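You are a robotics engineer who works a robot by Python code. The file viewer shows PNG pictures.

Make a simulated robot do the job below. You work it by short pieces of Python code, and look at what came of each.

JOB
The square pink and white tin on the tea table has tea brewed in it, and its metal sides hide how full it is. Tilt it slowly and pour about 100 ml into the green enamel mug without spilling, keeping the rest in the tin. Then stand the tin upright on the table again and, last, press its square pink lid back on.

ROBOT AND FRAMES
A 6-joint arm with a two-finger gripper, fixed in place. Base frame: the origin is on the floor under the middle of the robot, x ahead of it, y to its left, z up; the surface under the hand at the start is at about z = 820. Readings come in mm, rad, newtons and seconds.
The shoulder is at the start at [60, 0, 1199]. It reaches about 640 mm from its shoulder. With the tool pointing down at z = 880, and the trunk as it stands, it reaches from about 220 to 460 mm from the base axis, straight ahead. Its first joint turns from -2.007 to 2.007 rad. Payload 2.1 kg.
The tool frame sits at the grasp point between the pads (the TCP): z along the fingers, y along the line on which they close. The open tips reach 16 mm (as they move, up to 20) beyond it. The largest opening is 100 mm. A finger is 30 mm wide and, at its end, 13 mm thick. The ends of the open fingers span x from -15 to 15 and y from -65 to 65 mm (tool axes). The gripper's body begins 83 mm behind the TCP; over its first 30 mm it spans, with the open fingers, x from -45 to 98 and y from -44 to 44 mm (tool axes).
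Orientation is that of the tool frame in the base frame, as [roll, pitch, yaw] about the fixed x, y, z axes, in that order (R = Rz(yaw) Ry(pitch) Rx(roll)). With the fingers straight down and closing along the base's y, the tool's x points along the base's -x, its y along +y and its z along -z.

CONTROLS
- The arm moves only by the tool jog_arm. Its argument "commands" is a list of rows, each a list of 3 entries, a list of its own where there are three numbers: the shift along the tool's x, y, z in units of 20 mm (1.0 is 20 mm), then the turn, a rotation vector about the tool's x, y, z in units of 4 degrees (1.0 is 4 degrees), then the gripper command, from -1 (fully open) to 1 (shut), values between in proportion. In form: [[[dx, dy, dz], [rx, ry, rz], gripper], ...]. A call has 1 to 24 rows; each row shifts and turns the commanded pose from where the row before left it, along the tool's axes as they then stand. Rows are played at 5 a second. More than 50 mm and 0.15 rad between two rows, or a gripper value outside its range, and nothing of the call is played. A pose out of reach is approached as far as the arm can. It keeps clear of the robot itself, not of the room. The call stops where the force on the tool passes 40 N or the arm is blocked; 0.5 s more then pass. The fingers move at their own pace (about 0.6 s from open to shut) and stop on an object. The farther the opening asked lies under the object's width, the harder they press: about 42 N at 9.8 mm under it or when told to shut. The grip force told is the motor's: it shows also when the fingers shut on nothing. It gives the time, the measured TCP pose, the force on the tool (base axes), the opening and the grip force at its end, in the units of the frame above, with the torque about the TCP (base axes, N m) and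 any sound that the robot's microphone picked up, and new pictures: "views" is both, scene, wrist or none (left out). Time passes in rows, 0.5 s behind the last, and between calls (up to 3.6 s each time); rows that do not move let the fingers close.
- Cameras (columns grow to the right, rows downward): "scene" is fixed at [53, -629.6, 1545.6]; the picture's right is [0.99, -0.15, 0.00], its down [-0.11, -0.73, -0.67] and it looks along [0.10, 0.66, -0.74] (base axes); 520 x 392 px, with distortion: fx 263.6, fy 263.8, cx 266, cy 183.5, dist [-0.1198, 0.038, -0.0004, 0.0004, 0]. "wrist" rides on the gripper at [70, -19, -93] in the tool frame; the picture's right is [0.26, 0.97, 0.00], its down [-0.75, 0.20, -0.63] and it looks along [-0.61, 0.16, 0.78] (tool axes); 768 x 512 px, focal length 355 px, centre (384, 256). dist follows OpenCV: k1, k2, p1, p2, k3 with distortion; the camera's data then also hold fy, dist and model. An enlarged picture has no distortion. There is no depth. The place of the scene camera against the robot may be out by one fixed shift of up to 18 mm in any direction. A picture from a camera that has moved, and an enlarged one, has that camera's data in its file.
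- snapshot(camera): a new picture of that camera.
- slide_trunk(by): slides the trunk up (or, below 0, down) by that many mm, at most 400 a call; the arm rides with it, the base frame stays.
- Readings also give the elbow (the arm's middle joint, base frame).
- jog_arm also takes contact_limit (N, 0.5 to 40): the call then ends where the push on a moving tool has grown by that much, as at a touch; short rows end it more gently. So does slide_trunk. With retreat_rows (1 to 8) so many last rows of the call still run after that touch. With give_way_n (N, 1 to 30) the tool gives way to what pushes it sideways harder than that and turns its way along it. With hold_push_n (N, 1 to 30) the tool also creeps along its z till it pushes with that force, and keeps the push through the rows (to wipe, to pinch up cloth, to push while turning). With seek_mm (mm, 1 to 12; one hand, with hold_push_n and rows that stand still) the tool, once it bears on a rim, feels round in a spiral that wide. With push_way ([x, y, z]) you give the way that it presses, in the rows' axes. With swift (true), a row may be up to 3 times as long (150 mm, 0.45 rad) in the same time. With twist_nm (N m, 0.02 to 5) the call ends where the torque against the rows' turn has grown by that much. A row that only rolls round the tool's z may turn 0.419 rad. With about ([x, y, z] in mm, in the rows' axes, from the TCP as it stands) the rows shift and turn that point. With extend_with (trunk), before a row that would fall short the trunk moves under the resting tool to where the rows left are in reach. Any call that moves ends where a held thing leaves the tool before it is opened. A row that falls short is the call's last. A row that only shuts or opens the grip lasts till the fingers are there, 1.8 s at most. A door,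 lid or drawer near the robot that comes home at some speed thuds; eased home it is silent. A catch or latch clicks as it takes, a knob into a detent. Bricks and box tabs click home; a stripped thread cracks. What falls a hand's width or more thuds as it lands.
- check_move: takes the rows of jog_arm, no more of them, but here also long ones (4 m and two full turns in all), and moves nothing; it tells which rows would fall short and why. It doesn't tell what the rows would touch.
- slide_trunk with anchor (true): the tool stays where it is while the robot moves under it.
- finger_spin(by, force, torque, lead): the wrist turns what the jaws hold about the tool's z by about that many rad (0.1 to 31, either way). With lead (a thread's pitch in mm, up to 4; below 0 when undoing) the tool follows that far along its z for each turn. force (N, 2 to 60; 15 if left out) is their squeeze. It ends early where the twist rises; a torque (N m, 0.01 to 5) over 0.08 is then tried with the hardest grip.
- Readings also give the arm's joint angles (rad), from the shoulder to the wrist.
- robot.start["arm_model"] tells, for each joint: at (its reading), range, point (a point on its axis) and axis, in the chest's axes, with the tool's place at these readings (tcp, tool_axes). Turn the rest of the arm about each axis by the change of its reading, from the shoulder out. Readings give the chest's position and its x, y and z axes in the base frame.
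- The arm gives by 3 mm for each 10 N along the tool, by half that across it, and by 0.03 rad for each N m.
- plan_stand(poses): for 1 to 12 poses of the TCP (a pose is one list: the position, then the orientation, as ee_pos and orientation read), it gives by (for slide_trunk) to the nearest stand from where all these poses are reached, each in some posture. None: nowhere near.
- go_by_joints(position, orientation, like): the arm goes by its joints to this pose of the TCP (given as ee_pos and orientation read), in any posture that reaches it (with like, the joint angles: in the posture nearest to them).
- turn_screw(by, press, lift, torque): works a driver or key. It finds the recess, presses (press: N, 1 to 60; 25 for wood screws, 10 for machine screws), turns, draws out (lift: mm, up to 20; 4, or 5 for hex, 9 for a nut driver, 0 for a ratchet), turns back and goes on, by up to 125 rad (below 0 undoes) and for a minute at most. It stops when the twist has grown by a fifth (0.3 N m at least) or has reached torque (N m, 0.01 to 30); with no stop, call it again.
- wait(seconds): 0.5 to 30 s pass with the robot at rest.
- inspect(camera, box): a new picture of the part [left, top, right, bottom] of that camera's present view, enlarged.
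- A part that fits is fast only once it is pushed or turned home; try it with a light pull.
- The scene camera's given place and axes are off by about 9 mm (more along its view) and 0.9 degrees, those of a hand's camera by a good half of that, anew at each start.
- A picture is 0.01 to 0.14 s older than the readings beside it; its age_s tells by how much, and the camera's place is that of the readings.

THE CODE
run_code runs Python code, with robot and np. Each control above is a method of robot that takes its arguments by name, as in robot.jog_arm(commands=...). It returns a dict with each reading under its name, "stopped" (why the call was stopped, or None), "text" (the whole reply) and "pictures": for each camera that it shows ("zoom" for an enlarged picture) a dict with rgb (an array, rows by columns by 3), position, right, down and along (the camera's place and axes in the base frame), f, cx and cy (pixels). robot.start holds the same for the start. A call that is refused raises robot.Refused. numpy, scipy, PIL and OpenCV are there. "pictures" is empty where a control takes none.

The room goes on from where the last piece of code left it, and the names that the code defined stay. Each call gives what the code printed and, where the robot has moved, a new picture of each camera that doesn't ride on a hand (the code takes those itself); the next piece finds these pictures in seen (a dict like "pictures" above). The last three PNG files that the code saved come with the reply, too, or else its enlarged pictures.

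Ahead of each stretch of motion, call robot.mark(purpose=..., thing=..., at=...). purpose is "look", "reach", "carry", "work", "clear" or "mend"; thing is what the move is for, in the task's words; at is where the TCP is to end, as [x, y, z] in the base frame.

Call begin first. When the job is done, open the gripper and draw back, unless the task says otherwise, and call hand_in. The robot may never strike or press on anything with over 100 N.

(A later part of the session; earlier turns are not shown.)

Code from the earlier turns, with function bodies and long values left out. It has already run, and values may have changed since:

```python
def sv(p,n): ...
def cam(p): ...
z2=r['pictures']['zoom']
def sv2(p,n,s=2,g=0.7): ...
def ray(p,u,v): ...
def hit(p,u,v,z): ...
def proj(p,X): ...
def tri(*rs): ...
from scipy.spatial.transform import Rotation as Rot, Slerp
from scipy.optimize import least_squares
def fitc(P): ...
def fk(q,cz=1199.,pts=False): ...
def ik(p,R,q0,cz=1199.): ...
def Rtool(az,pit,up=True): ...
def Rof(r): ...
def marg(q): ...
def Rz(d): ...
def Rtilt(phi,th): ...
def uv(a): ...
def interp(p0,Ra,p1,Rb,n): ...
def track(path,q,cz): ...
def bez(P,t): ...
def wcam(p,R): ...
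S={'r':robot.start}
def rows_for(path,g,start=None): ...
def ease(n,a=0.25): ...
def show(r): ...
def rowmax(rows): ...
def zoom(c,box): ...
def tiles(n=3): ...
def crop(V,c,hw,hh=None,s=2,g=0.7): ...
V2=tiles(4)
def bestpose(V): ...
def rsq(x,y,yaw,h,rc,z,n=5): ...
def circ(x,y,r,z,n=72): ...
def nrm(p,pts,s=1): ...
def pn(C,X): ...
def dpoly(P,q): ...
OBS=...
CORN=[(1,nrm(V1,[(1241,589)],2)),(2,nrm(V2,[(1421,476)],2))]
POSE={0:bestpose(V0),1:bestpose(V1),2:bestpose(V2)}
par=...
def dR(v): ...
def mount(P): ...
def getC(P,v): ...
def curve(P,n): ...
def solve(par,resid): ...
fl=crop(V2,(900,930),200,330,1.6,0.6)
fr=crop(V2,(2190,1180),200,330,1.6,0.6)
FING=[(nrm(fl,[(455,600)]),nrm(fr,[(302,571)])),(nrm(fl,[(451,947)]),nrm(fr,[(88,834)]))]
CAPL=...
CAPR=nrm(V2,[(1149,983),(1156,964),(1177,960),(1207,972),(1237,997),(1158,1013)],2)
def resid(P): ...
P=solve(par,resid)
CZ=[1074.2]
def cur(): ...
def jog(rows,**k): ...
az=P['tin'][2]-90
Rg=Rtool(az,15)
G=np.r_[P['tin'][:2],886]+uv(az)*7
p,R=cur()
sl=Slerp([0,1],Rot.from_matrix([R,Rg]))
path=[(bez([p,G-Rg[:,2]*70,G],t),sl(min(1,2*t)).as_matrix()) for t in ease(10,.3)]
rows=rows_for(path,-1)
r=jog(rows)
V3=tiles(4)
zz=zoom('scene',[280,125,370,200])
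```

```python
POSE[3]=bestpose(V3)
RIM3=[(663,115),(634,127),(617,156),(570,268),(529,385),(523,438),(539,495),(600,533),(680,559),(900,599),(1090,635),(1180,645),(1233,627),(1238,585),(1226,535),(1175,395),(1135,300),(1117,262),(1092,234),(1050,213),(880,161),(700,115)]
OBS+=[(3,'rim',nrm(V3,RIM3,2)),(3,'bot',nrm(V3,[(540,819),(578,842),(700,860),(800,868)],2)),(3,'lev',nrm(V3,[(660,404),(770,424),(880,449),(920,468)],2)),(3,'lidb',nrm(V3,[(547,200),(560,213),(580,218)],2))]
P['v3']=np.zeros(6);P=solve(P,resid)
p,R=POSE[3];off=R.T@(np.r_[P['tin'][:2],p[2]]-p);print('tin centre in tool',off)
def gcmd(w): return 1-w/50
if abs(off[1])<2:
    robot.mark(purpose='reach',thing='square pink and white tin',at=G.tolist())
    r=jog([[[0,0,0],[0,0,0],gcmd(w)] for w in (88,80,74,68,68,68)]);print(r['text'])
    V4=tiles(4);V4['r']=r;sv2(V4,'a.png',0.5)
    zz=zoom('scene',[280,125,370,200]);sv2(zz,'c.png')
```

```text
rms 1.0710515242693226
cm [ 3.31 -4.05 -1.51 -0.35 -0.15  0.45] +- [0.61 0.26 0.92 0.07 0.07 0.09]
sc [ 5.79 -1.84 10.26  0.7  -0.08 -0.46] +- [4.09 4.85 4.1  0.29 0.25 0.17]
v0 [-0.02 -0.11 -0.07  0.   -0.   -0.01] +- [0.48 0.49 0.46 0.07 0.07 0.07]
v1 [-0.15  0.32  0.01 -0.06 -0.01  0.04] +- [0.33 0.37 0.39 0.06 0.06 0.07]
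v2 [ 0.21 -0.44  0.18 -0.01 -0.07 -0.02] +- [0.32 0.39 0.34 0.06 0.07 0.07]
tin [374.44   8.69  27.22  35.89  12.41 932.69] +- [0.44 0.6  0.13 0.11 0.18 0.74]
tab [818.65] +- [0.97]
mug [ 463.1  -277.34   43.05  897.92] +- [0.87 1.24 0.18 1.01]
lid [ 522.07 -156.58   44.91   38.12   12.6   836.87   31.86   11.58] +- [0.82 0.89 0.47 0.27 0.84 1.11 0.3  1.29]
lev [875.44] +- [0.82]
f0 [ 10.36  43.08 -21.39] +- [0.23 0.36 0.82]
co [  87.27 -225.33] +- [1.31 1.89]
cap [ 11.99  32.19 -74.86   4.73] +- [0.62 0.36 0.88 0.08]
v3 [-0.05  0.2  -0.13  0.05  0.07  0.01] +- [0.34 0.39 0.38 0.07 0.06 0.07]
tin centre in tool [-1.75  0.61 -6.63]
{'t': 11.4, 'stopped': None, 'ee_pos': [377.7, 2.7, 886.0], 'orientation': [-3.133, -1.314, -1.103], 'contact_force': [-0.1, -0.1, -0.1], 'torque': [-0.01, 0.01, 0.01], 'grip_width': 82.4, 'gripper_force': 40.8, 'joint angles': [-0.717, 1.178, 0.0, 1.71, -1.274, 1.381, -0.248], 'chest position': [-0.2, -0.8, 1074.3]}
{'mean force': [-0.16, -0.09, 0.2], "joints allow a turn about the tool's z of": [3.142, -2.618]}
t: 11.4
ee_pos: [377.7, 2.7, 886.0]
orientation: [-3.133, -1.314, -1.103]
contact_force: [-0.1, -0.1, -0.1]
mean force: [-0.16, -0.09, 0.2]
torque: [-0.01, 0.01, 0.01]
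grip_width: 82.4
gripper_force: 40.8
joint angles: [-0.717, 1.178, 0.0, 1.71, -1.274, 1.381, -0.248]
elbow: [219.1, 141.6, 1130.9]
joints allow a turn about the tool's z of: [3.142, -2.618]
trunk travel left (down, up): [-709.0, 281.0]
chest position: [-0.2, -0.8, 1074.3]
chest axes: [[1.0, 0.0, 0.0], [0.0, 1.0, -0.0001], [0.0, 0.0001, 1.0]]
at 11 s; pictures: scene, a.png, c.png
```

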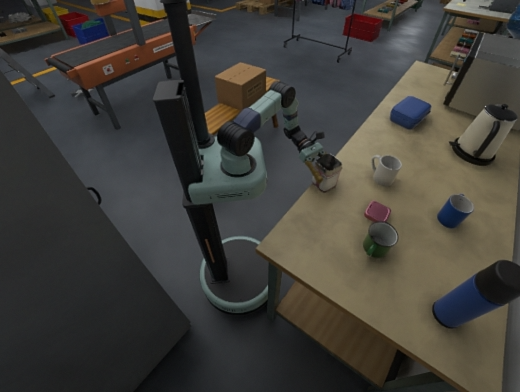

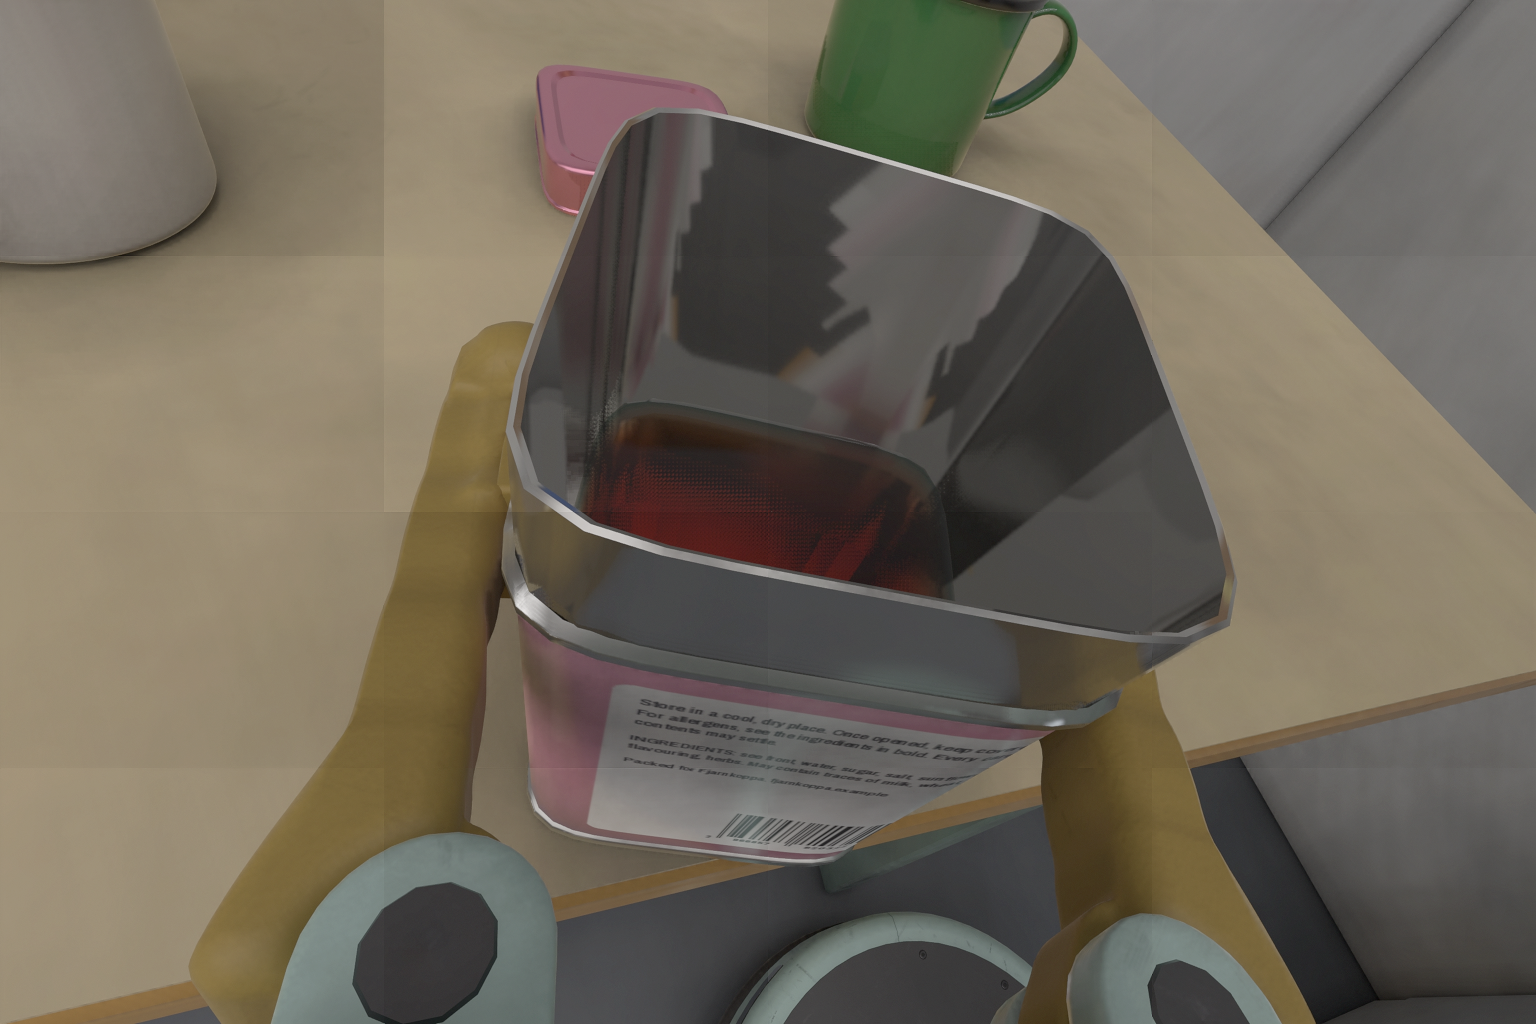

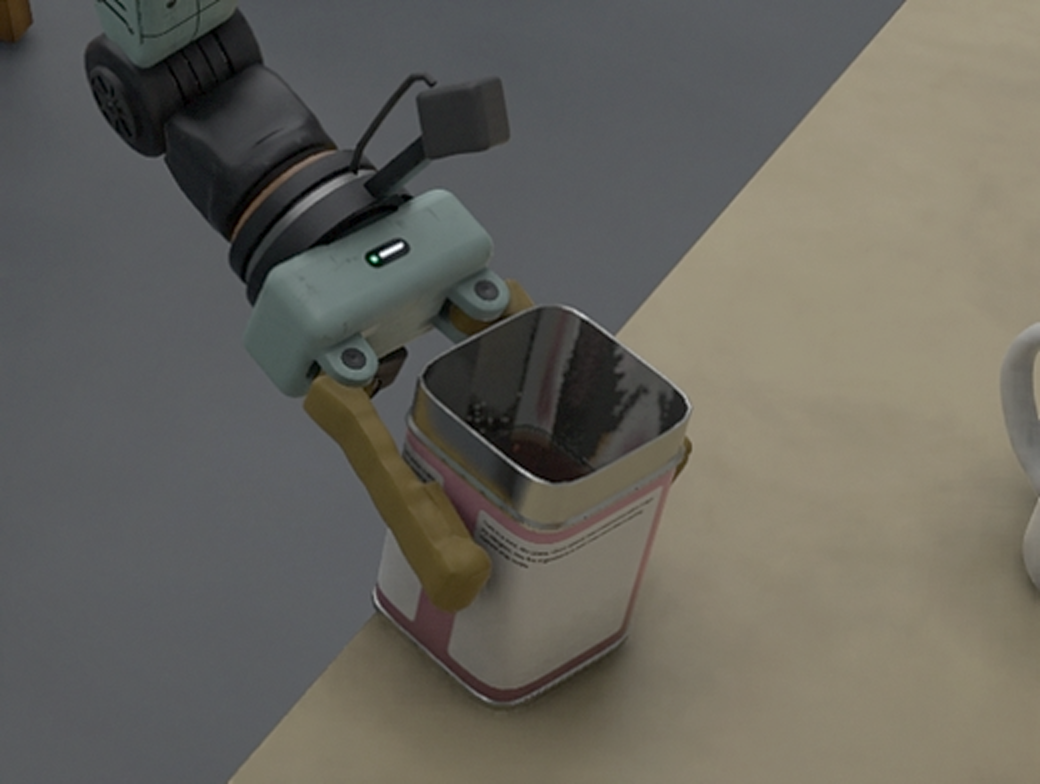

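```python
POSE[4]=bestpose(V4)
RIM4=[(658,112),(628,124),(611,153),(565,260),(521,378),(514,431),(528,486),(588,526),(667,552),(900,595),(1075,628),(1170,640),(1225,621),(1230,579),(1218,530),(1167,390),(1128,295),(1112,260),(1087,231),(1045,210),(880,159),(697,112)]
HT=P['tin'][5]-P['tab'][0];HW,RC=P['tin'][3:5]
p4,R4=POSE[4]
# tin frame: origin at the rim's centre, x forward (away from the hand), z up
def fit_tin(V,rim,bot,t0,Rt0):
    m=mount(P);q=nrm(V,rim,2);qb=nrm(V,bot,2)
    def f(x):
        Rt=Rt0@dR(x[3:]);t=t0+x[:3]
        return np.r_[dpoly(pn(m,rsq(0,0,0,HW,RC,0)@Rt.T+t),q),dpoly(pn(m,rsq(0,0,0,HW+1,RC+1,-HT+.7)@Rt.T+t),qb)]*1000
    s=least_squares(f,np.zeros(6),loss='soft_l1');print('tin shift',s.x,'rms',np.sqrt(np.mean(s.fun**2)).round(2))
    return t0+s.x[:3],Rt0@dR(s.x[3:])
tT,RT=fit_tin(V4,RIM4,[(537,817),(574,839),(700,858),(800,866)],R4.T@(np.r_[P['tin'][:2],P['tin'][5]]-p4),R4.T@Rz(P['tin'][2]-90))
hi_=HW-.4;ri=RC-.4
gx,gy=np.meshgrid(*[np.arange(-hi_+.125,hi_,.25)]*2)
ins=np.hypot(np.maximum(abs(gx)-(hi_-ri),0),np.maximum(abs(gy)-(hi_-ri),0))<=ri
sg=((gx-gy)/2**.5)[ins];A=ins.sum()/16;DEP=HT-1.5
def vol(th,head=0): return np.clip(DEP+head/np.cos(np.radians(th))-(sg.max()-sg)*np.tan(np.radians(th)),0,DEP).sum()/16/1000
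VOL0=A*(P['lev'][0]-P['tab'][0]-1.5)/1000
print(A,VOL0,sg.max(),[(t,round(vol(t))) for t in range(46,70,2)])
LIP=uv(-45)*((HW-RC)*2**.5+RC)
MUG=np.r_[P['mug'][:2],P['mug'][3]]
def tool_from_tin(o,Rw): 
    R=Rw@RT.T;return o-R@tT,R
AZ2=-80;PHI=AZ2-45
def pourpose(th,back=16,h=30,az2=AZ2):
    Rw=Rtilt(az2-45,th)@Rz(az2);lip=MUG-uv(PHI)*back+[0,0,h]
    return tool_from_tin(lip-Rw@LIP,Rw)
TP=np.vstack([np.vstack([a+(b-a)*s for a,b in zip(c,np.roll(c,-1,0)) for s in np.linspace(0,1,max(2,int(np.linalg.norm(b-a)/3)))]) for z in np.arange(0,-HT-1,-3) for c in [rsq(0,0,0,HW+1.5,RC+1.5,z)]])
FP=np.array([[x,s*y,z] for x in(-15,0,15) for y in (40,57) for s in(-1,1) for z in np.arange(-80,21,5)])
def clear(p,R):
    X=np.vstack([TP@RT.T+tT,FP])@R.T+p
    rr=np.hypot(*(X[:,:2]-MUG[:2]).T)
    d=np.hypot(rr-43,np.maximum(X[:,2]-MUG[2],0))-2.5
    return round(d.min(),1),round(X[:,2].min()-P['tab'][0],1)
for th in (35,40,45,50,55,60,65):
    print(th,[clear(*pourpose(th,b,h)) for b,h in ((16,40),(16,32),(20,28),(20,22))])
```

```text
tin shift [ 0.47 -0.82  0.17  0.01  0.09 -0.2 ] rms 2.5
4916.25 271.79958309417697 45.0780573006424 [(46, 324), (48, 307), (50, 289), (52, 270), (54, 249), (56, 228), (58, 206), (60, 184), (62, 163), (64, 142), (66, 122), (68, 103)]
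35 [(np.float64(-1.8), np.float64(25.0)), (np.float64(-2.2), np.float64(17.0)), (np.float64(-2.4), np.float64(13.0)), (np.float64(-2.4), np.float64(7.0))]
40 [(np.float64(-0.6), np.float64(31.0)), (np.float64(-2.5), np.float64(23.0)), (np.float64(-2.3), np.float64(19.0)), (np.float64(-2.4), np.float64(13.0))]
45 [(np.float64(3.0), np.float64(37.6)), (np.float64(-1.2), np.float64(29.6)), (np.float64(-2.4), np.float64(25.6)), (np.float64(-2.4), np.float64(19.6))]
50 [(np.float64(3.1), np.float64(44.8)), (np.float64(-1.6), np.float64(36.8)), (np.float64(-2.3), np.float64(32.8)), (np.float64(-2.3), np.float64(26.8))]
55 [(np.float64(3.5), np.float64(52.7)), (np.float64(-1.5), np.float64(44.7)), (np.float64(0.1), np.float64(40.7)), (np.float64(0.1), np.float64(34.7))]
60 [(np.float64(5.5), np.float64(61.0)), (np.float64(-0.9), np.float64(53.0)), (np.float64(2.7), np.float64(49.0)), (np.float64(2.7), np.float64(43.0))]
65 [(np.float64(8.4), np.float64(69.7)), (np.float64(2.1), np.float64(61.7)), (np.float64(5.2), np.float64(57.7)), (np.float64(5.2), np.float64(51.7))]
at 11 s; pictures: none, as the robot has not moved
```

```python
FP=np.array([[x,s*(y+(z-15)*.17),z] for x in np.arange(-15,16,3) for y in (42,48,55.5) for s in(-1,1) for z in np.arange(-78,19,3)])
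def clear(p,R):
    o=[]
    for X in (TP@RT.T+tT,FP):
        X=X@R.T+p
        rr=np.hypot(*(X[:,:2]-MUG[:2]).T)
        o.append(int(round((np.hypot(rr-43,np.maximum(X[:,2]-MUG[2],0))-2.5).min())))
    return tuple(o)
def lipof(side): return np.array([HW-RC,-(HW-RC),0])+uv(side)*RC
def pourpose(th,back=16,h=30,az2=AZ2,side=-45,lat=0):
    ph=az2+side
    Rw=Rtilt(ph,th)@Rz(az2);lip=MUG-uv(ph)*back+uv(ph-90)*lat+[0,0,h]
    return tool_from_tin(lip-Rw@lipof(side),Rw)
for side,lat in ((-45,0),(-45,4),(-35,0),(-35,4)):
    print('side',side,'lat',lat)
    for b in (14,18,22,26):
        print('  back',b,[(h,clear(*pourpose(51,b,h,-85,side,lat)),clear(*pourpose(60,b,h,-85,side,lat))) for h in (24,30,36,42)])
for side,az2 in ((-35,-80),(-35,-85),(-40,-82),(-45,-80)):
    qs,e=track([pourpose(th,20,32,az2,side) for th in range(30,66,5)],[0.13,1.21,0,1.01,-1.28,.86,-.75],np.mean(CZ));print(side,az2,e);print(qs[[0,2,4,6,7]])
```

```text
side -45 lat 0
  back 14 [(24, (-2, -2), (2, -2)), (30, (1, -2), (8, -2)), (36, (6, -1), (13, 3)), (42, (10, 3), (18, 9))]
  back 18 [(24, (0, -2), (4, 2)), (30, (4, -2), (9, 2)), (36, (8, 0), (15, 5)), (42, (13, 5), (20, 10))]
  back 22 [(24, (2, 1), (6, 5)), (30, (6, 1), (11, 5)), (36, (11, 2), (17, 7)), (42, (15, 7), (22, 12))]
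  back 26 [(24, (4, 4), (8, 9)), (30, (9, 4), (13, 9)), (36, (13, 5), (19, 10)), (42, (18, 8), (24, 14))]
side -45 lat 4
  back 14 [(24, (-2, -2), (2, 0)), (30, (1, -2), (8, 0)), (36, (6, -1), (13, 4)), (42, (11, 4), (18, 10))]
  back 18 [(24, (0, -1), (4, 4)), (30, (4, -1), (10, 4)), (36, (8, 0), (15, 6)), (42, (13, 6), (20, 11))]
  back 22 [(24, (2, 3), (6, 7)), (30, (6, 3), (12, 7)), (36, (11, 3), (17, 9)), (42, (16, 7), (22, 13))]
  back 26 [(24, (4, 6), (8, 11)), (30, (9, 6), (14, 11)), (36, (13, 7), (19, 12)), (42, (18, 10), (24, 15))]
side -35 lat 0
  back 14 [(24, (-2, -2), (3, 1)), (30, (1, -2), (8, 3)), (36, (6, 3), (13, 8)), (42, (11, 8), (18, 13))]
  back 18 [(24, (0, 1), (5, 5)), (30, (4, 1), (10, 6)), (36, (8, 4), (15, 10)), (42, (13, 9), (20, 15))]
  back 22 [(24, (2, 5), (7, 9)), (30, (6, 5), (12, 9)), (36, (11, 7), (17, 12)), (42, (16, 11), (22, 17))]
  back 26 [(24, (4, 8), (9, 12)), (30, (9, 8), (14, 13)), (36, (14, 10), (19, 15)), (42, (18, 13), (24, 19))]
side -35 lat 4
  back 14 [(24, (-2, -1), (3, 3)), (30, (1, 0), (8, 5)), (36, (6, 4), (13, 9)), (42, (11, 9), (18, 14))]
  back 18 [(24, (0, 3), (5, 6)), (30, (4, 3), (10, 8)), (36, (9, 6), (15, 11)), (42, (13, 10), (20, 16))]
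  back 22 [(24, (2, 6), (7, 10)), (30, (6, 7), (12, 11)), (36, (11, 8), (17, 14)), (42, (16, 12), (22, 18))]
  back 26 [(24, (4, 10), (9, 14)), (30, (9, 10), (14, 15)), (36, (14, 11), (19, 17)), (42, (18, 15), (24, 20))]
-35 -80 0.00019783378873113947
[[ 0.12  1.12  0.    1.11 -1.2   0.85 -0.85]
 [ 0.18  1.    0.    1.19 -1.06  0.71 -0.91]
 [ 0.25  0.91  0.    1.25 -0.84  0.59 -1.06]
 [ 0.33  0.84  0.    1.27 -0.51  0.5  -1.33]
 [ 0.38  0.82  0.    1.28 -0.3   0.48 -1.5 ]]
-35 -85 0.0008963276706366102
[[ 0.12  1.24  0.    0.83 -1.07  0.99 -0.97]
 [ 0.17  1.1   0.    0.98 -0.95  0.84 -0.98]
 [ 0.23  0.99  0.    1.08 -0.78  0.71 -1.06]
 [ 0.31  0.9   0.    1.15 -0.54  0.6  -1.23]
 [ 0.36  0.87  0.    1.17 -0.38  0.56 -1.35]]
-40 -82 0.0002622426164037445
[[ 0.12  1.18  0.    1.   -1.2   0.9  -0.83]
 [ 0.17  1.05  0.    1.12 -1.1   0.76 -0.82]
 [ 0.23  0.94  0.    1.22 -0.96  0.61 -0.87]
 [ 0.31  0.85  0.    1.29 -0.73  0.46 -1.02]
 [ 0.35  0.82  0.    1.32 -0.56  0.4  -1.15]]
-45 -80 0.0001612443356728674
[[ 0.12  1.16  0.    1.08 -1.3   0.86 -0.71]
 [ 0.16  1.03  0.    1.21 -1.24  0.71 -0.66]
 [ 0.22  0.92  0.    1.31 -1.17  0.55 -0.64]
 [ 0.3   0.83  0.    1.39 -1.04  0.39 -0.69]
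 [ 0.34  0.8   0.    1.43 -0.92  0.31 -0.77]]
at 11 s; pictures: none, as the robot has not moved
```

```python
SIDE=-36;AZ2=-80;LAT=3;GC=gcmd(68)
def pp(th,b,h,a=AZ2): return pourpose(th,b,h,a,SIDE,LAT)
p,R=cur();az0=np.degrees(np.arctan2(*(R@RT)[1::-1,0]))
p1,R1=pp(28,52,68,-74)
dR0=Rot.from_matrix(R@(Rz(az0)@RT.T).T).as_rotvec()
path=[]
for t in ease(24,.35):
    a=az0+(-74-az0)*t;th=28*max(0,(t-.25)/.75)**1.6
    path.append((bez([p,p+[0,0,75],p1+[-35,70,15],p1],t),Rot.from_rotvec(dR0*(1-t)).as_matrix()@Rtilt(a+SIDE,th)@Rz(a)@RT.T))
qs,e=track(path,S['r']['joint angles'],np.mean(CZ))
for (a,b),q in list(zip(path,qs))[1::2]: print(a,clear(a,b),round(((TP@RT.T+tT)@b.T+a)[:,2].min()),q)
rows=rows_for(path,GC);print(rowmax(rows),e)
c=robot.check_move(commands=rows);print(c['text'])
if c['text'].startswith('every') and min(min(clear(*x)) for x in path)>12:
    robot.mark(purpose='carry',thing='square pink and white tin, to the green enamel mug',at=p1.tolist())
    r=jog(rows);print(cur()[0],p1)
    V5=tiles(4);V5['r']=r;sv2(V5,'a.png',0.5)
    zz=zoom('scene',[320,160,450,262]);sv2(zz,'c.png')
```

```text
[378.16   3.   889.75] (213, 222) 822 [-0.72  1.17  0.    1.72 -1.27  1.38 -0.25]
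[379.09   1.89 899.24] (212, 221) 831 [-0.71  1.13  0.    1.73 -1.27  1.39 -0.27]
[382.94  -2.74 913.03] (207, 217) 845 [-0.69  1.08  0.    1.75 -1.27  1.4  -0.31]
[392.46 -14.36 928.36] (193, 206) 861 [-0.63  1.03  0.    1.75 -1.29  1.4  -0.36]
[408.85 -34.83 941.23] (170, 185) 872 [-0.54  0.97  0.    1.74 -1.33  1.37 -0.42]
[428.85 -60.64 948.86] (142, 157) 878 [-0.43  0.93  0.    1.7  -1.38  1.3  -0.47]
[450.57 -89.88 952.06] (113, 125) 879 [-0.31  0.91  0.    1.64 -1.41  1.21 -0.54]
[ 472.12 -120.68  951.65] (83, 92) 876 [-0.18  0.91  0.    1.54 -1.41  1.09 -0.61]
[ 488.58 -146.17  949.15] (61, 65) 871 [-0.08  0.92  0.    1.44 -1.37  0.98 -0.69]
[ 498.85 -163.63  946.43] (46, 48) 868 [-0.01  0.94  0.    1.36 -1.32  0.91 -0.75]
[ 504.22 -173.62  944.52] (39, 38) 865 [ 0.03  0.95  0.    1.32 -1.28  0.86 -0.8 ]
[ 505.86 -176.85  943.84] (36, 35) 865 [ 0.04  0.95  0.    1.3  -1.27  0.85 -0.81]
(np.float64(18.81441959196107), np.float64(0.05209737226704379)) 0.0007781905889001697
every row is in reach
{'t': 16.9, 'stopped': None, 'ee_pos': [506.5, -177.9, 943.1], 'orientation': [-2.707, -0.861, -1.681], 'contact_force': [-0.5, -0.2, -4.4], 'torque': [-0.06, 0.01, -0.01], 'grip_width': 82.4, 'gripper_force': 40.8, 'joint angles': [0.045, 0.955, 0.0, 1.293, -1.267, 0.843, -0.822], 'chest position': [0.1, -0.7, 1074.7]}
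{"joints allow a turn about the tool's z of": [3.84, -2.094]}
[ 507.04 -177.43  943.14] [ 505.86 -176.85  943.84]
at 17 s; pictures: scene, a.png, c.png
```

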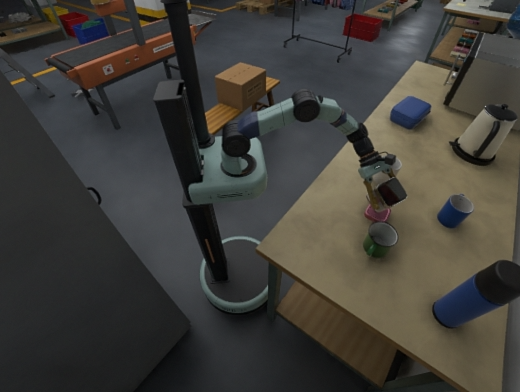

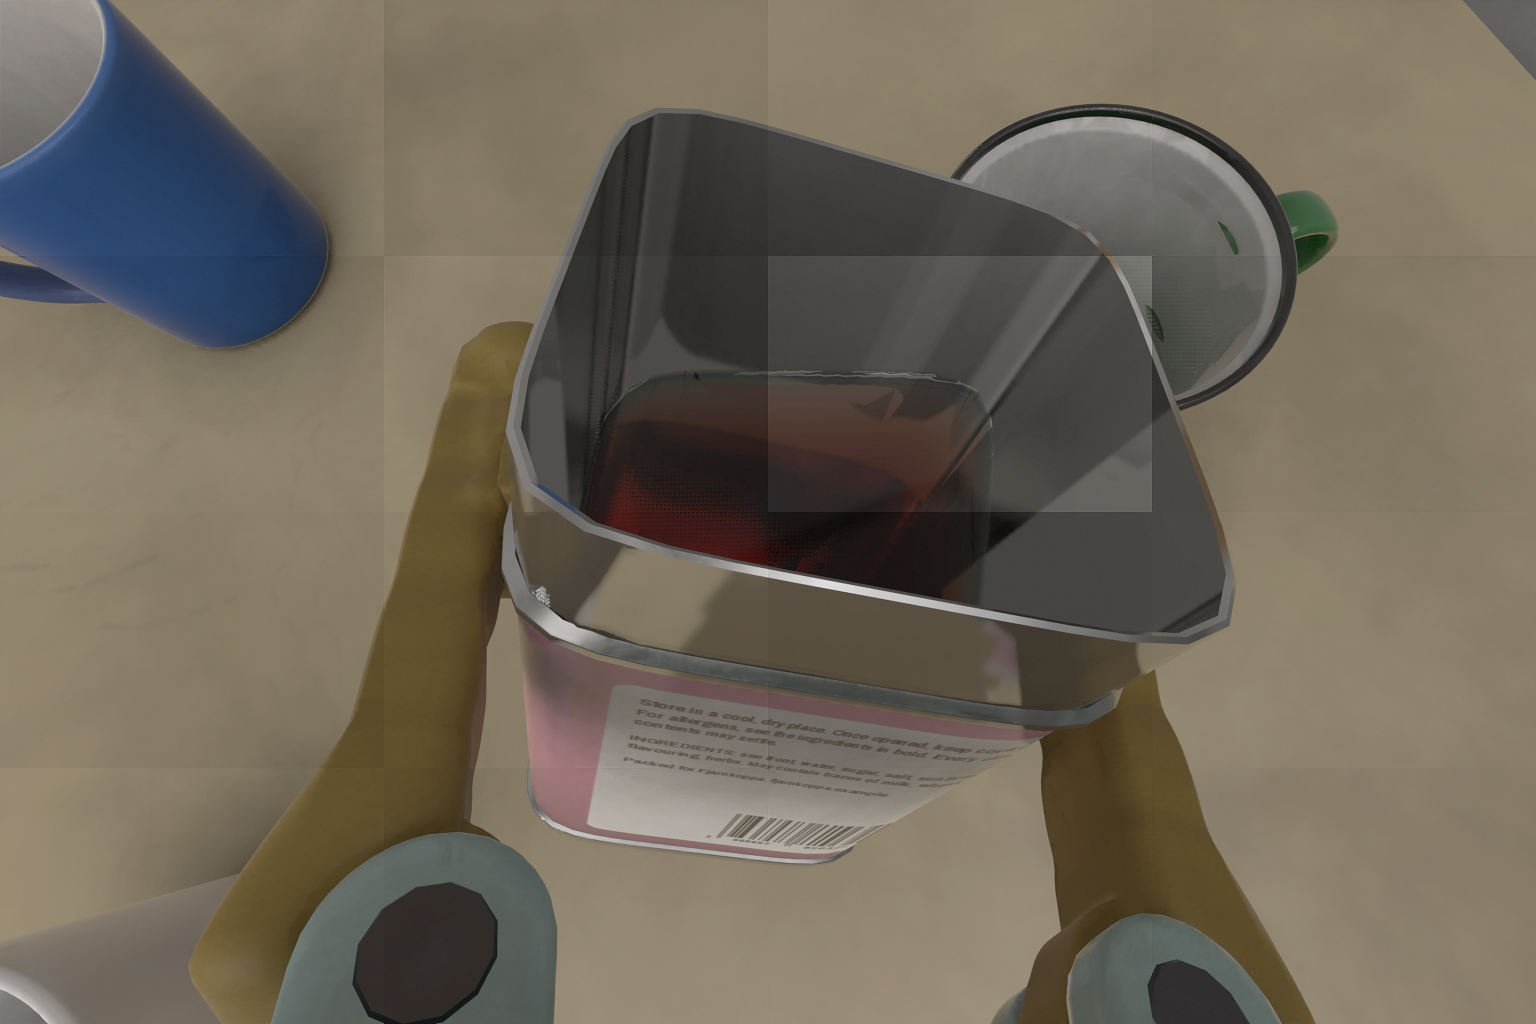

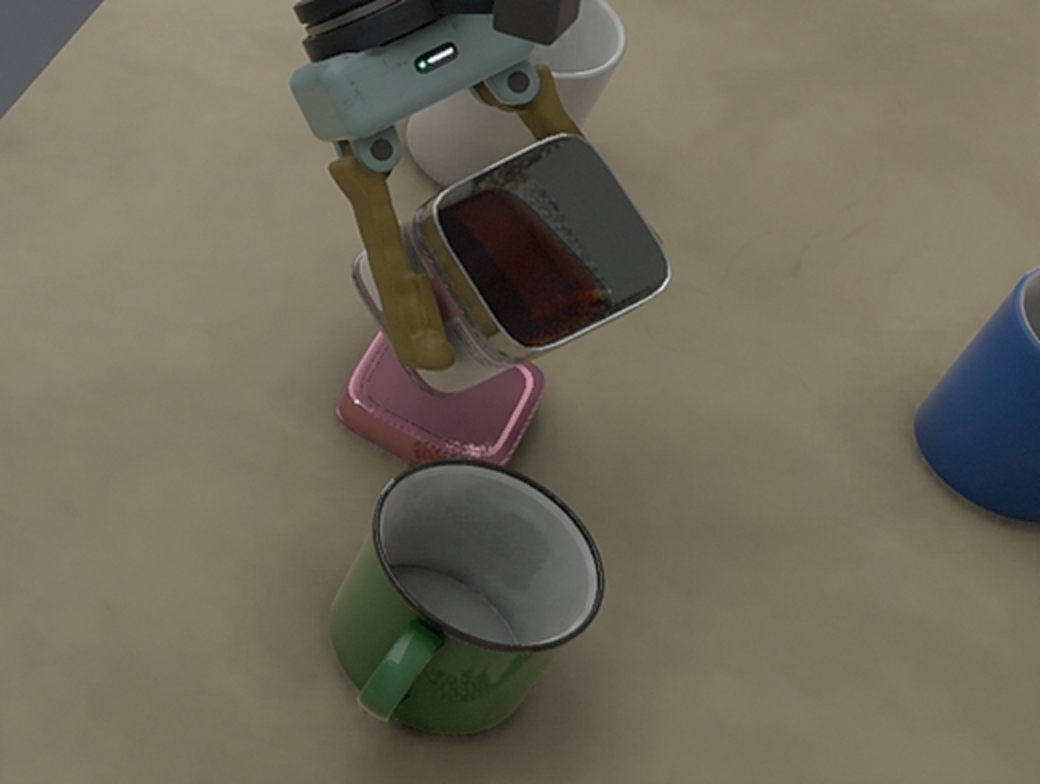

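```python
POSE[5]=bestpose(V5);P['v5']=np.zeros(6)
q=nrm(V5,[(958,176),(1000,136),(1050,116),(1100,109),(1160,117),(1220,145),(1270,201),(1290,275),(1270,345),(1230,385),(1185,403)],2)
print((dpoly(pn(getC(P,5),curve(P,'mug')),q)*1000).round(1))
OBS.append((5,'mug',q));P=solve(P,resid)
newM=np.r_[P['mug'][:2],P['mug'][3]];print(newM-MUG)
if np.linalg.norm(newM-MUG)<4:
    MUG=newM
    def blend(path):
        # start from the measured pose, fade its small offset out
        p,R=cur();p0,Ra=path[0];dp=p-p0;dr=Rot.from_matrix(R@Ra.T).as_rotvec();n=len(path)-1
        return [(a+dp*(1-k/n),Rot.from_rotvec(dr*(1-k/n)).as_matrix()@b) for k,(a,b) in enumerate(path)][1:]
    path=blend([pp(28+19*t,52-28*t,68-31*t,-74-6*t) for t in np.r_[0,ease(16,.3)]])
    print([clear(*x) for x in path])
    rows=rows_for(path,GC)
    if min(min(clear(*x)) for x in path)>=6:
        robot.mark(purpose='work',thing='pour tea from the tin into the green enamel mug',at=path[-1][0].tolist())
        r=jog(rows+[[[0,0,0],[0,0,0],GC]]*8);print(cur()[0],path[-1][0])
        V6=tiles(4);V6['r']=r;sv2(V6,'a.png',0.5)
        zz=zoom('scene',[335,185,435,262]);sv2(zz,'c.png')
```

```text
[-1.4  1.7  1.4  3.5  5.2  6.4  4.2  4.4  6.9  6.  -0.3]
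rms 1.091589584422293
cm [ 3.22 -4.04 -1.22 -0.36 -0.15  0.46] +- [0.59 0.24 0.89 0.07 0.06 0.08]
sc [ 5.71 -0.53 10.11  0.65 -0.05 -0.45] +- [4.05 4.1  3.97 0.28 0.25 0.16]
v0 [-0.06 -0.23 -0.02  0.02 -0.01 -0.  ] +- [0.46 0.51 0.45 0.07 0.07 0.07]
v1 [-0.18  0.36  0.05 -0.07  0.02  0.03] +- [0.33 0.38 0.38 0.06 0.06 0.07]
v2 [ 0.2  -0.5   0.29 -0.01 -0.06 -0.02] +- [0.32 0.39 0.34 0.06 0.06 0.07]
tin [374.45   8.55  27.2   35.86  12.4  932.75] +- [0.41 0.57 0.13 0.09 0.18 0.68]
tab [818.85] +- [0.78]
mug [ 462.89 -277.15   43.05  898.26] +- [0.62 0.79 0.14 0.83]
lid [ 521.91 -156.62   44.92   38.07   12.55  837.1    31.83   11.57] +- [0.62 0.69 0.47 0.24 0.83 0.93 0.29 1.29]
lev [875.55] +- [0.7]
f0 [ 10.34  43.04 -21.19] +- [0.22 0.35 0.77]
co [  87.46 -225.25] +- [1.22 1.7 ]
cap [ 11.93  32.18 -74.58   4.73] +- [0.61 0.35 0.85 0.08]
v3 [-0.13  0.23  0.05  0.05  0.08  0.01] +- [0.28 0.35 0.34 0.07 0.06 0.07]
v5 [ 0.15  0.1  -0.43 -0.01 -0.04 -0.  ] +- [0.42 0.45 0.47 0.08 0.08 0.08]
[-0.21  0.19  0.34]
[(35, 33), (35, 33), (34, 32), (32, 30), (30, 28), (28, 25), (26, 23), (24, 20), (22, 18), (19, 15), (17, 13), (14, 11), (13, 9), (11, 8), (11, 7), (10, 7)]
{'t': 21.8, 'stopped': None, 'ee_pos': [506.0, -202.0, 932.0], 'orientation': [-2.614, -0.536, -1.851], 'contact_force': [0.2, -0.1, -4.7], 'torque': [-0.1, 0.03, -0.02], 'grip_width': 82.4, 'gripper_force': 41.3, 'joint angles': [0.211, 0.904, 0.0, 1.271, -0.946, 0.623, -0.953], 'chest position': [0.1, -0.7, 1074.7]}
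{'mean force': [-0.05, 0.17, -4.56], "joints allow a turn about the tool's z of": [3.84, -1.92]}
[ 505.42 -201.99  932.58] [ 505.43 -203.18  932.96]
at 22 s; pictures: scene, a.png, c.png
```

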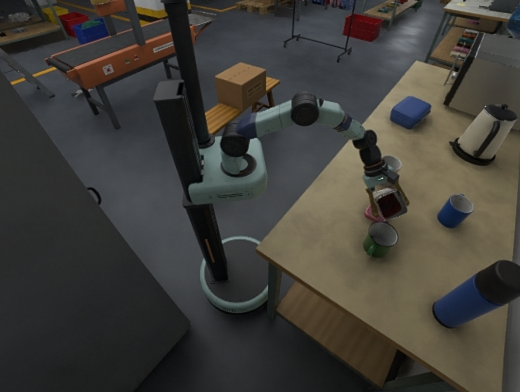

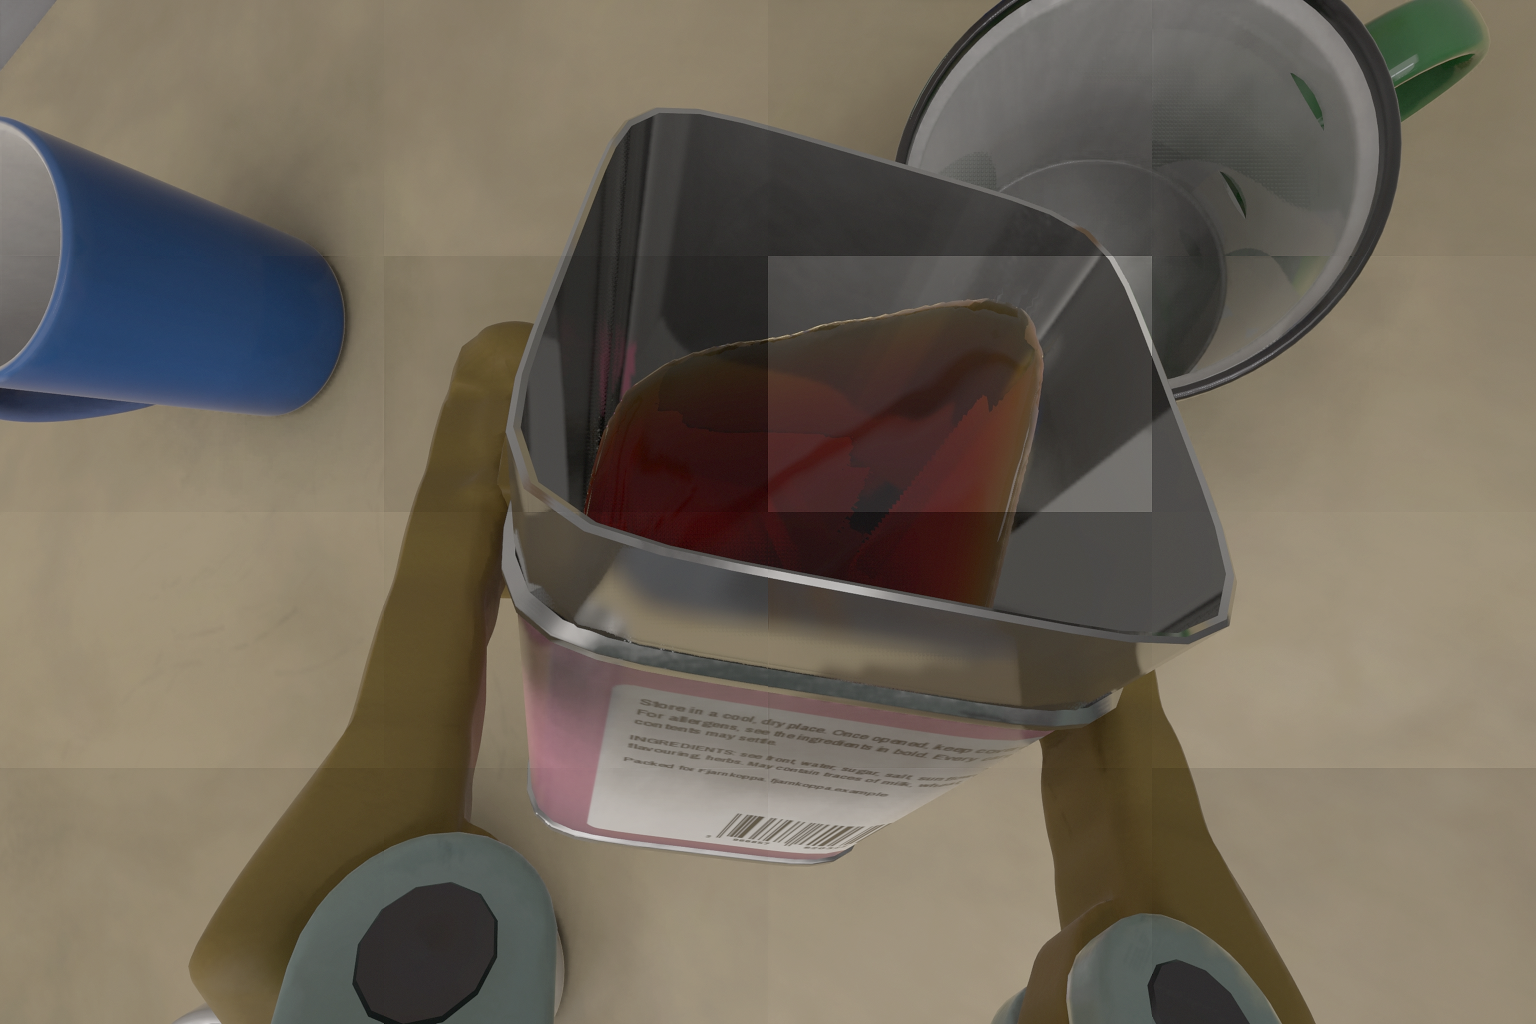

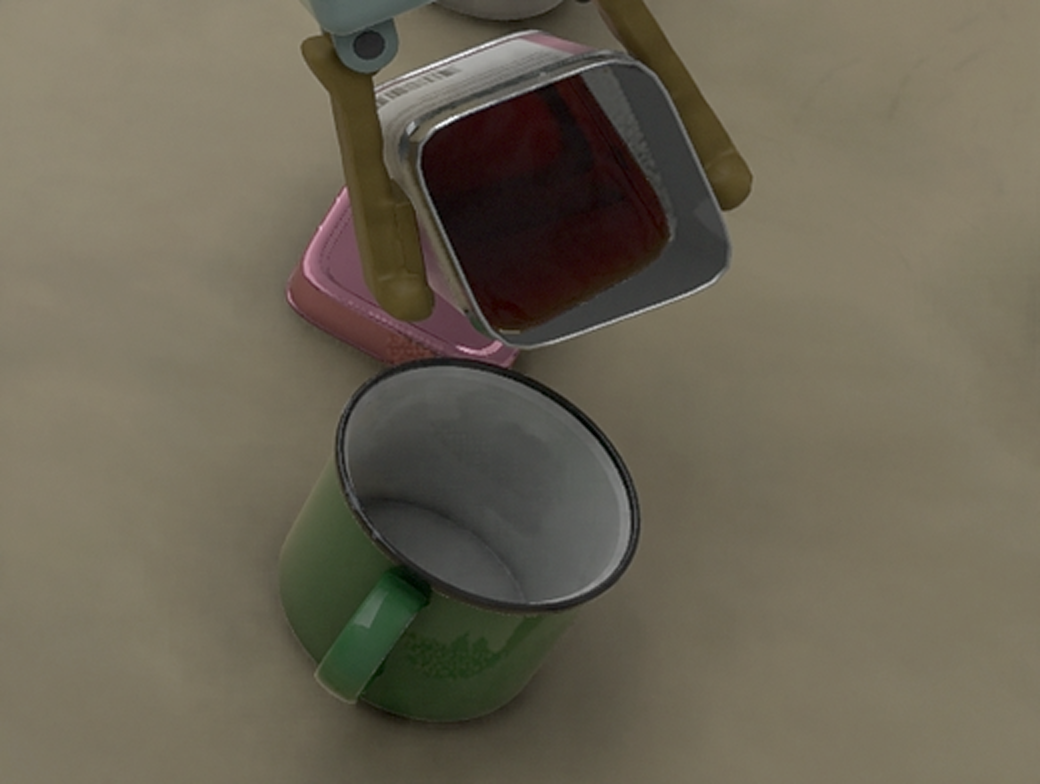

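```python
POSE[6]=bestpose(V6);P['v6']=np.zeros(6);P['mb']=np.array([37,823.]);P['mi']=np.array([39.5,892.])
_curve=curve
def curve(P,n):
    if n=='mb': return circ(*P['mug'][:2],*P['mb'])
    if n=='mi': return circ(*P['mug'][:2],*P['mi'])
    return _curve(P,n)
OBS+=[(6,'mug',nrm(V6,[(902,160),(920,105),(955,48),(1000,3),(1345,5),(1380,75),(1390,150),(1372,240),(1320,315),(1250,368),(1180,391)],2)),
(6,'mb',nrm(V6,[(1002,189),(1040,168),(1095,160),(1150,169),(1200,207),(1225,275),(1212,335),(1175,374)],2)),
('s','mb',nrm(z2,[(380,343),(440,342),(510,372),(570,425),(605,480)],.5)),
('s','mi',nrm(z2,[(360,265),(400,192),(500,163),(620,200),(715,285),(748,380),(722,450)],.5)),
(5,'mi',nrm(V5,[(985,185),(1020,148),(1095,131),(1170,144),(1235,195),(1262,275),(1240,345)],2))]
P=solve(P,resid)
def tinpose(p,R): return p+R@tT,R@RT
def tilt_of(R): return np.degrees(np.arccos((R@RT)[2,2]))
GX,GY=gx[ins],gy[ins]
def vol_at(R,head=0):
    n=(R@RT)[2];zr=GX*n[0]+GY*n[1]
    return np.clip(DEP+(zr.min()+head-zr)/n[2],0,DEP).sum()/16/1000
def sdf(x,y): return np.hypot(max(abs(x)-(hi_-ri),0),max(abs(y)-(hi_-ri),0))-ri
from scipy.optimize import brentq
def level(V,R,pts):
    m=mount(P);o=RT.T@(m[0]-tT);n=(R@RT)[2];z0=(GX*n[0]+GY*n[1]).min();out=[]
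    for q in nrm(V,pts,2):
        d=RT.T@m[1]@np.r_[q,1];t0=-o[2]/d[2]
        t=brentq(lambda t:sdf(*(o+t*d)[:2]),t0,400);out.append(n@(o+t*d)-z0)
    return np.array(out)
R6=POSE[6][1];lv=level(V6,R6,[(700,353),(800,331),(900,311),(970,300),(1020,309),(1042,350),(1030,450),(1005,550)])
print(tilt_of(R6),lv,vol_at(R6,np.median(lv)),vol_at(R6))
print([(t,round(vol_at(pp(t,20,30)[1])),round(vol_at(pp(t,20,30)[1],2))) for t in range(50,66,1)])
o,Rw=tinpose(*POSE[6]);print('lip',o+Rw@lipof(SIDE)-np.r_[P['mug'][:2],P['mug'][3]])
r=robot.wait(seconds=3);print(r['text'])
```

```text
rms 1.492811298161124
cm [ 3.14 -4.   -1.08 -0.34 -0.15  0.41] +- [0.56 0.23 0.87 0.07 0.06 0.08]
sc [ 6.32 -0.65 11.1   0.59 -0.08 -0.43] +- [3.86 3.63 3.64 0.26 0.24 0.15]
v0 [-0.01 -0.32  0.08  0.04 -0.01 -0.01] +- [0.44 0.51 0.45 0.07 0.07 0.06]
v1 [-0.18  0.43  0.14 -0.06  0.03  0.03] +- [0.32 0.38 0.38 0.06 0.06 0.07]
v2 [ 0.19 -0.52  0.27 -0.01 -0.06 -0.01] +- [0.32 0.39 0.33 0.06 0.06 0.06]
tin [374.62   8.25  27.24  35.89  12.42 932.57] +- [0.4  0.54 0.12 0.09 0.18 0.63]
tab [818.56] +- [0.71]
mug [ 463.3  -277.48   43.14  898.35] +- [0.57 0.61 0.13 0.73]
lid [ 522.34 -157.02   44.97   38.1    12.54  836.85   31.86   11.55] +- [0.58 0.61 0.46 0.24 0.82 0.85 0.29 1.29]
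lev [875.33] +- [0.65]
f0 [ 10.33  42.99 -21.1 ] +- [0.22 0.34 0.76]
co [  87.36 -226.26] +- [1.19 1.65]
cap [ 12.02  32.1  -74.48   4.72] +- [0.6  0.33 0.84 0.08]
v3 [-0.02  0.13  0.01  0.05  0.08  0.02] +- [0.27 0.35 0.33 0.07 0.06 0.07]
v5 [ 0.45  0.16  0.04 -0.01 -0.04 -0.02] +- [0.4  0.39 0.39 0.08 0.08 0.08]
v6 [-0.45  0.06 -0.78 -0.   -0.    0.01] +- [0.39 0.4  0.48 0.07 0.08 0.08]
mb [ 38.01 823.69] +- [0.49 1.45]
mi [ 38.54 895.81] +- [0.26 0.82]
46.9793837886202 [ -8.97  -8.95  -9.26  -9.95 -10.59 -10.84  -8.96  -9.35] 250.20884548517193 317.22449227832175
[(50, 291, 306), (51, 281, 297), (52, 271, 287), (53, 261, 277), (54, 251, 267), (55, 240, 257), (56, 229, 246), (57, 219, 235), (58, 208, 224), (59, 197, 213), (60, 186, 202), (61, 175, 191), (62, 164, 180), (63, 154, 170), (64, 144, 159), (65, 134, 149)]
lip [ 7.39 24.15 36.63]
t: 24.8
ee_pos: [506.0, -202.0, 932.0]
orientation: [-2.614, -0.536, -1.851]
contact_force: [-0.3, -0.6, -4.9]
mean force: [0.24, -0.12, -4.9]
torque: [-0.07, 0.02, 0.03]
grip_width: 82.4
gripper_force: 41.3
joint angles: [0.211, 0.904, 0.0, 1.271, -0.946, 0.623, -0.953]
elbow: [245.8, -38.6, 1184.2]
trunk travel left (down, up): [-709.0, 281.0]
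chest position: [0.1, -0.7, 1074.7]
chest axes: [[1.0, 0.0, -0.0009], [0.0, 1.0, 0.0002], [0.0009, -0.0002, 1.0]]
at 25 s; pictures: scene
```

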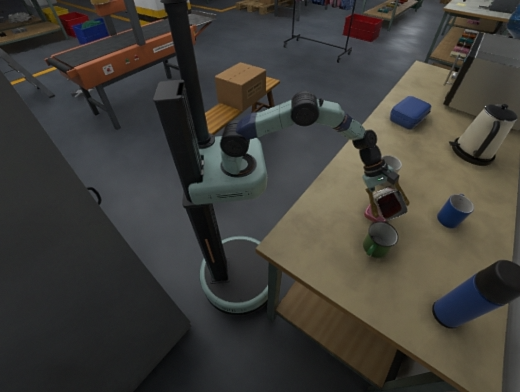

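```python
MUG=np.r_[P['mug'][:2],P['mug'][3]]
def ppt(th): return pp(th,np.interp(th,[28,47,52,60,66],[52,24,21,18,17]),np.interp(th,[28,47,52,60,66],[68,37,35,30,28]),np.interp(th,[28,47],[-74,-80]))
path=blend([ppt(47+10*t) for t in np.r_[0,ease(24,.15)]])
print([clear(*x) for x in path[::3]])
robot.mark(purpose='work',thing='pour tea from the tin into the green enamel mug',at=path[-1][0].tolist())
r=jog(rows_for(path,GC));print(cur()[0],path[-1][0],tilt_of(cur()[1]))
wa=zoom('wrist',[384,0,768,256]);sv2(wa,'a.png',1.5)
zz=zoom('scene',[335,185,435,262]);sv2(zz,'c.png')
```

```text
[(11, 8), (11, 8), (11, 8), (11, 7), (11, 7), (10, 7), (10, 7), (10, 7)]
{'t': 29.9, 'stopped': None, 'ee_pos': [503.1, -209.8, 939.7], 'orientation': [-2.584, -0.362, -1.867], 'contact_force': [0.1, -0.5, -4.1], 'torque': [-0.06, 0.04, -0.02], 'grip_width': 82.4, 'gripper_force': 41.2, 'joint angles': [0.307, 0.834, 0.0, 1.311, -0.665, 0.496, -1.176], 'chest position': [0.0, -0.7, 1074.7]}
{"joints allow a turn about the tool's z of": [4.189, -1.745]}
[ 503.03 -208.86  940.22] [ 503.47 -208.37  938.58] 57.001265648983434
at 31 s; pictures: scene, a.png, c.png
```

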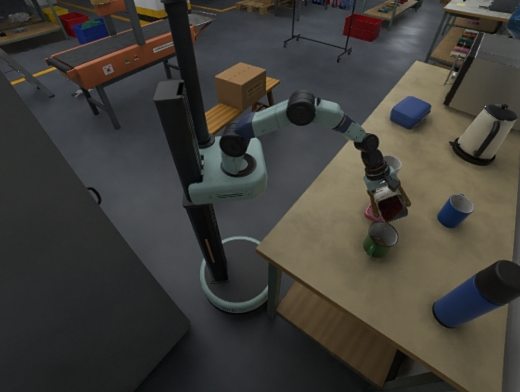

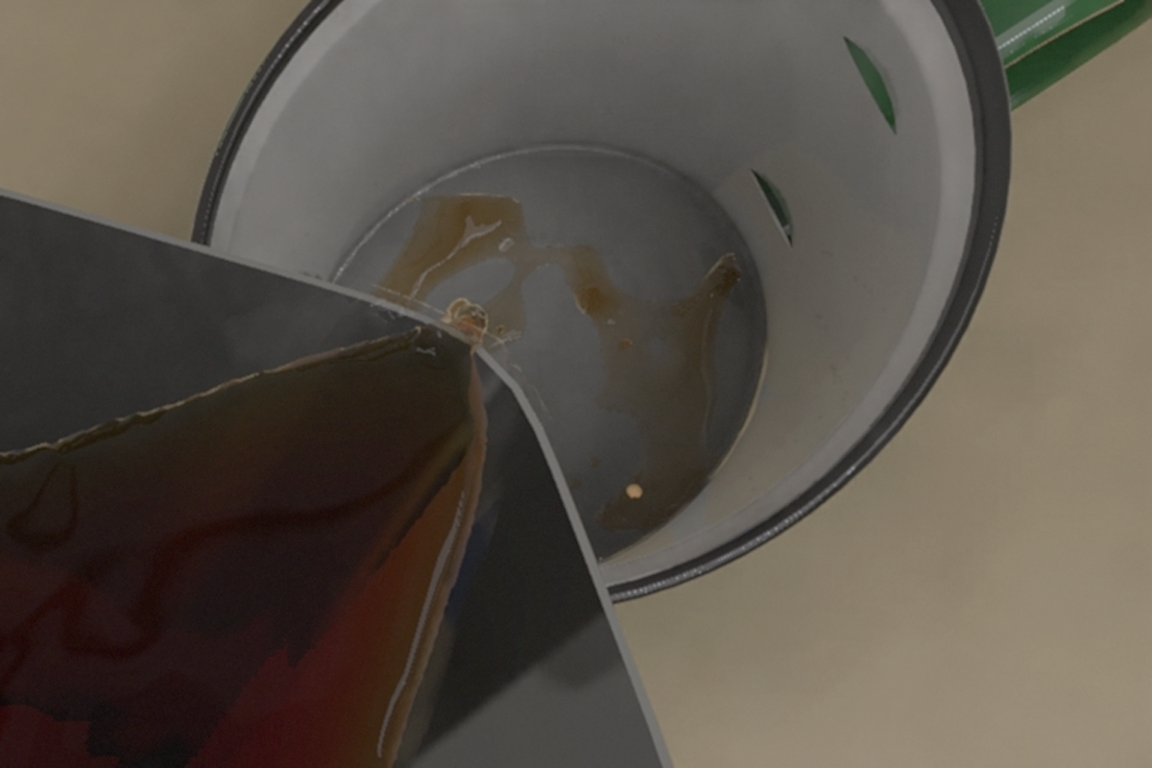

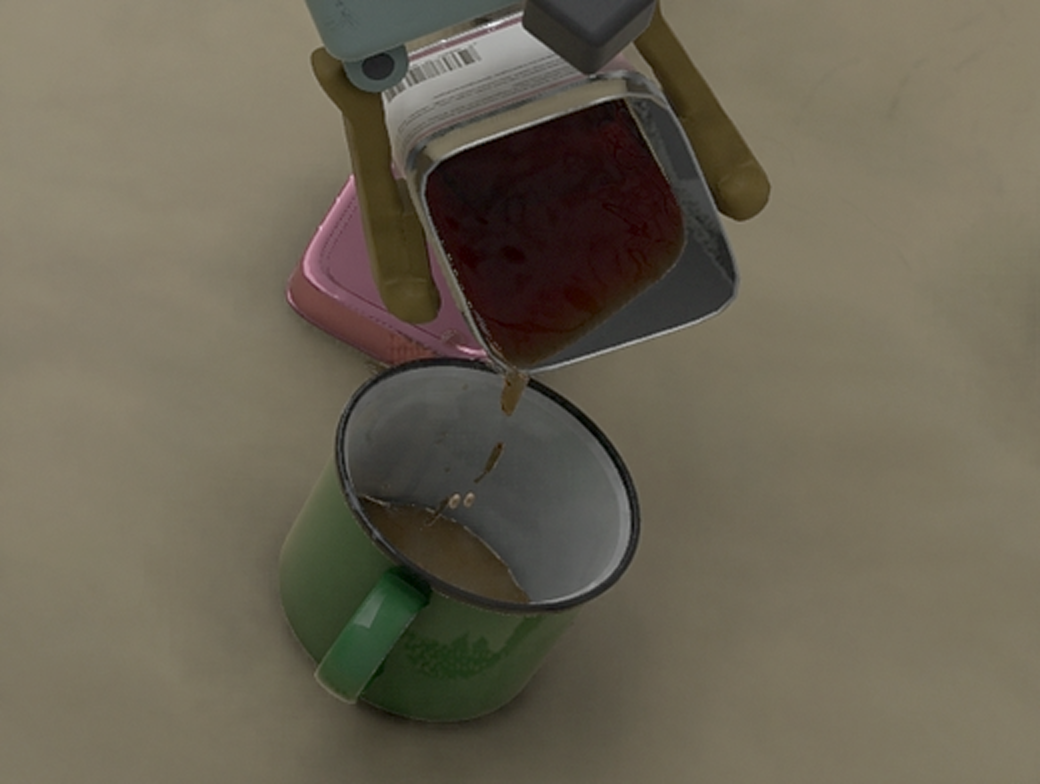

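```python
path=blend([ppt(57+6*t) for t in np.r_[0,ease(20,.15)]])
robot.mark(purpose='work',thing='pour tea from the tin into the green enamel mug',at=path[-1][0].tolist())
r=jog(rows_for(path,GC));print(cur()[0],path[-1][0],tilt_of(cur()[1]))
zz=zoom('scene',[335,185,435,262]);sv2(zz,'b.png')
r=robot.wait(seconds=2);print(r['t'],r['mean force'])
wa=zoom('wrist',[384,0,768,256]);sv2(wa,'a.png',1.5)
zz=zoom('scene',[345,212,415,265]);sv2(zz,'c.png')
```

```text
{'t': 35.3, 'stopped': None, 'ee_pos': [502.1, -211.9, 941.6], 'orientation': [-2.569, -0.255, -1.871], 'contact_force': [0.1, -0.4, -5.1], 'torque': [-0.1, 0.02, 0.01], 'grip_width': 82.4, 'gripper_force': 40.7, 'joint angles': [0.365, 0.819, 0.0, 1.312, -0.426, 0.447, -1.379], 'chest position': [0.0, -0.7, 1074.7]}
{"joints allow a turn about the tool's z of": [4.363, -1.571]}
[ 502.42 -211.55  941.41] [ 502.23 -210.91  942.  ] 63.056083340596125
38.1 [-0.03, 0.08, -4.27]
at 39 s; pictures: scene, b.png, a.png, c.png
```

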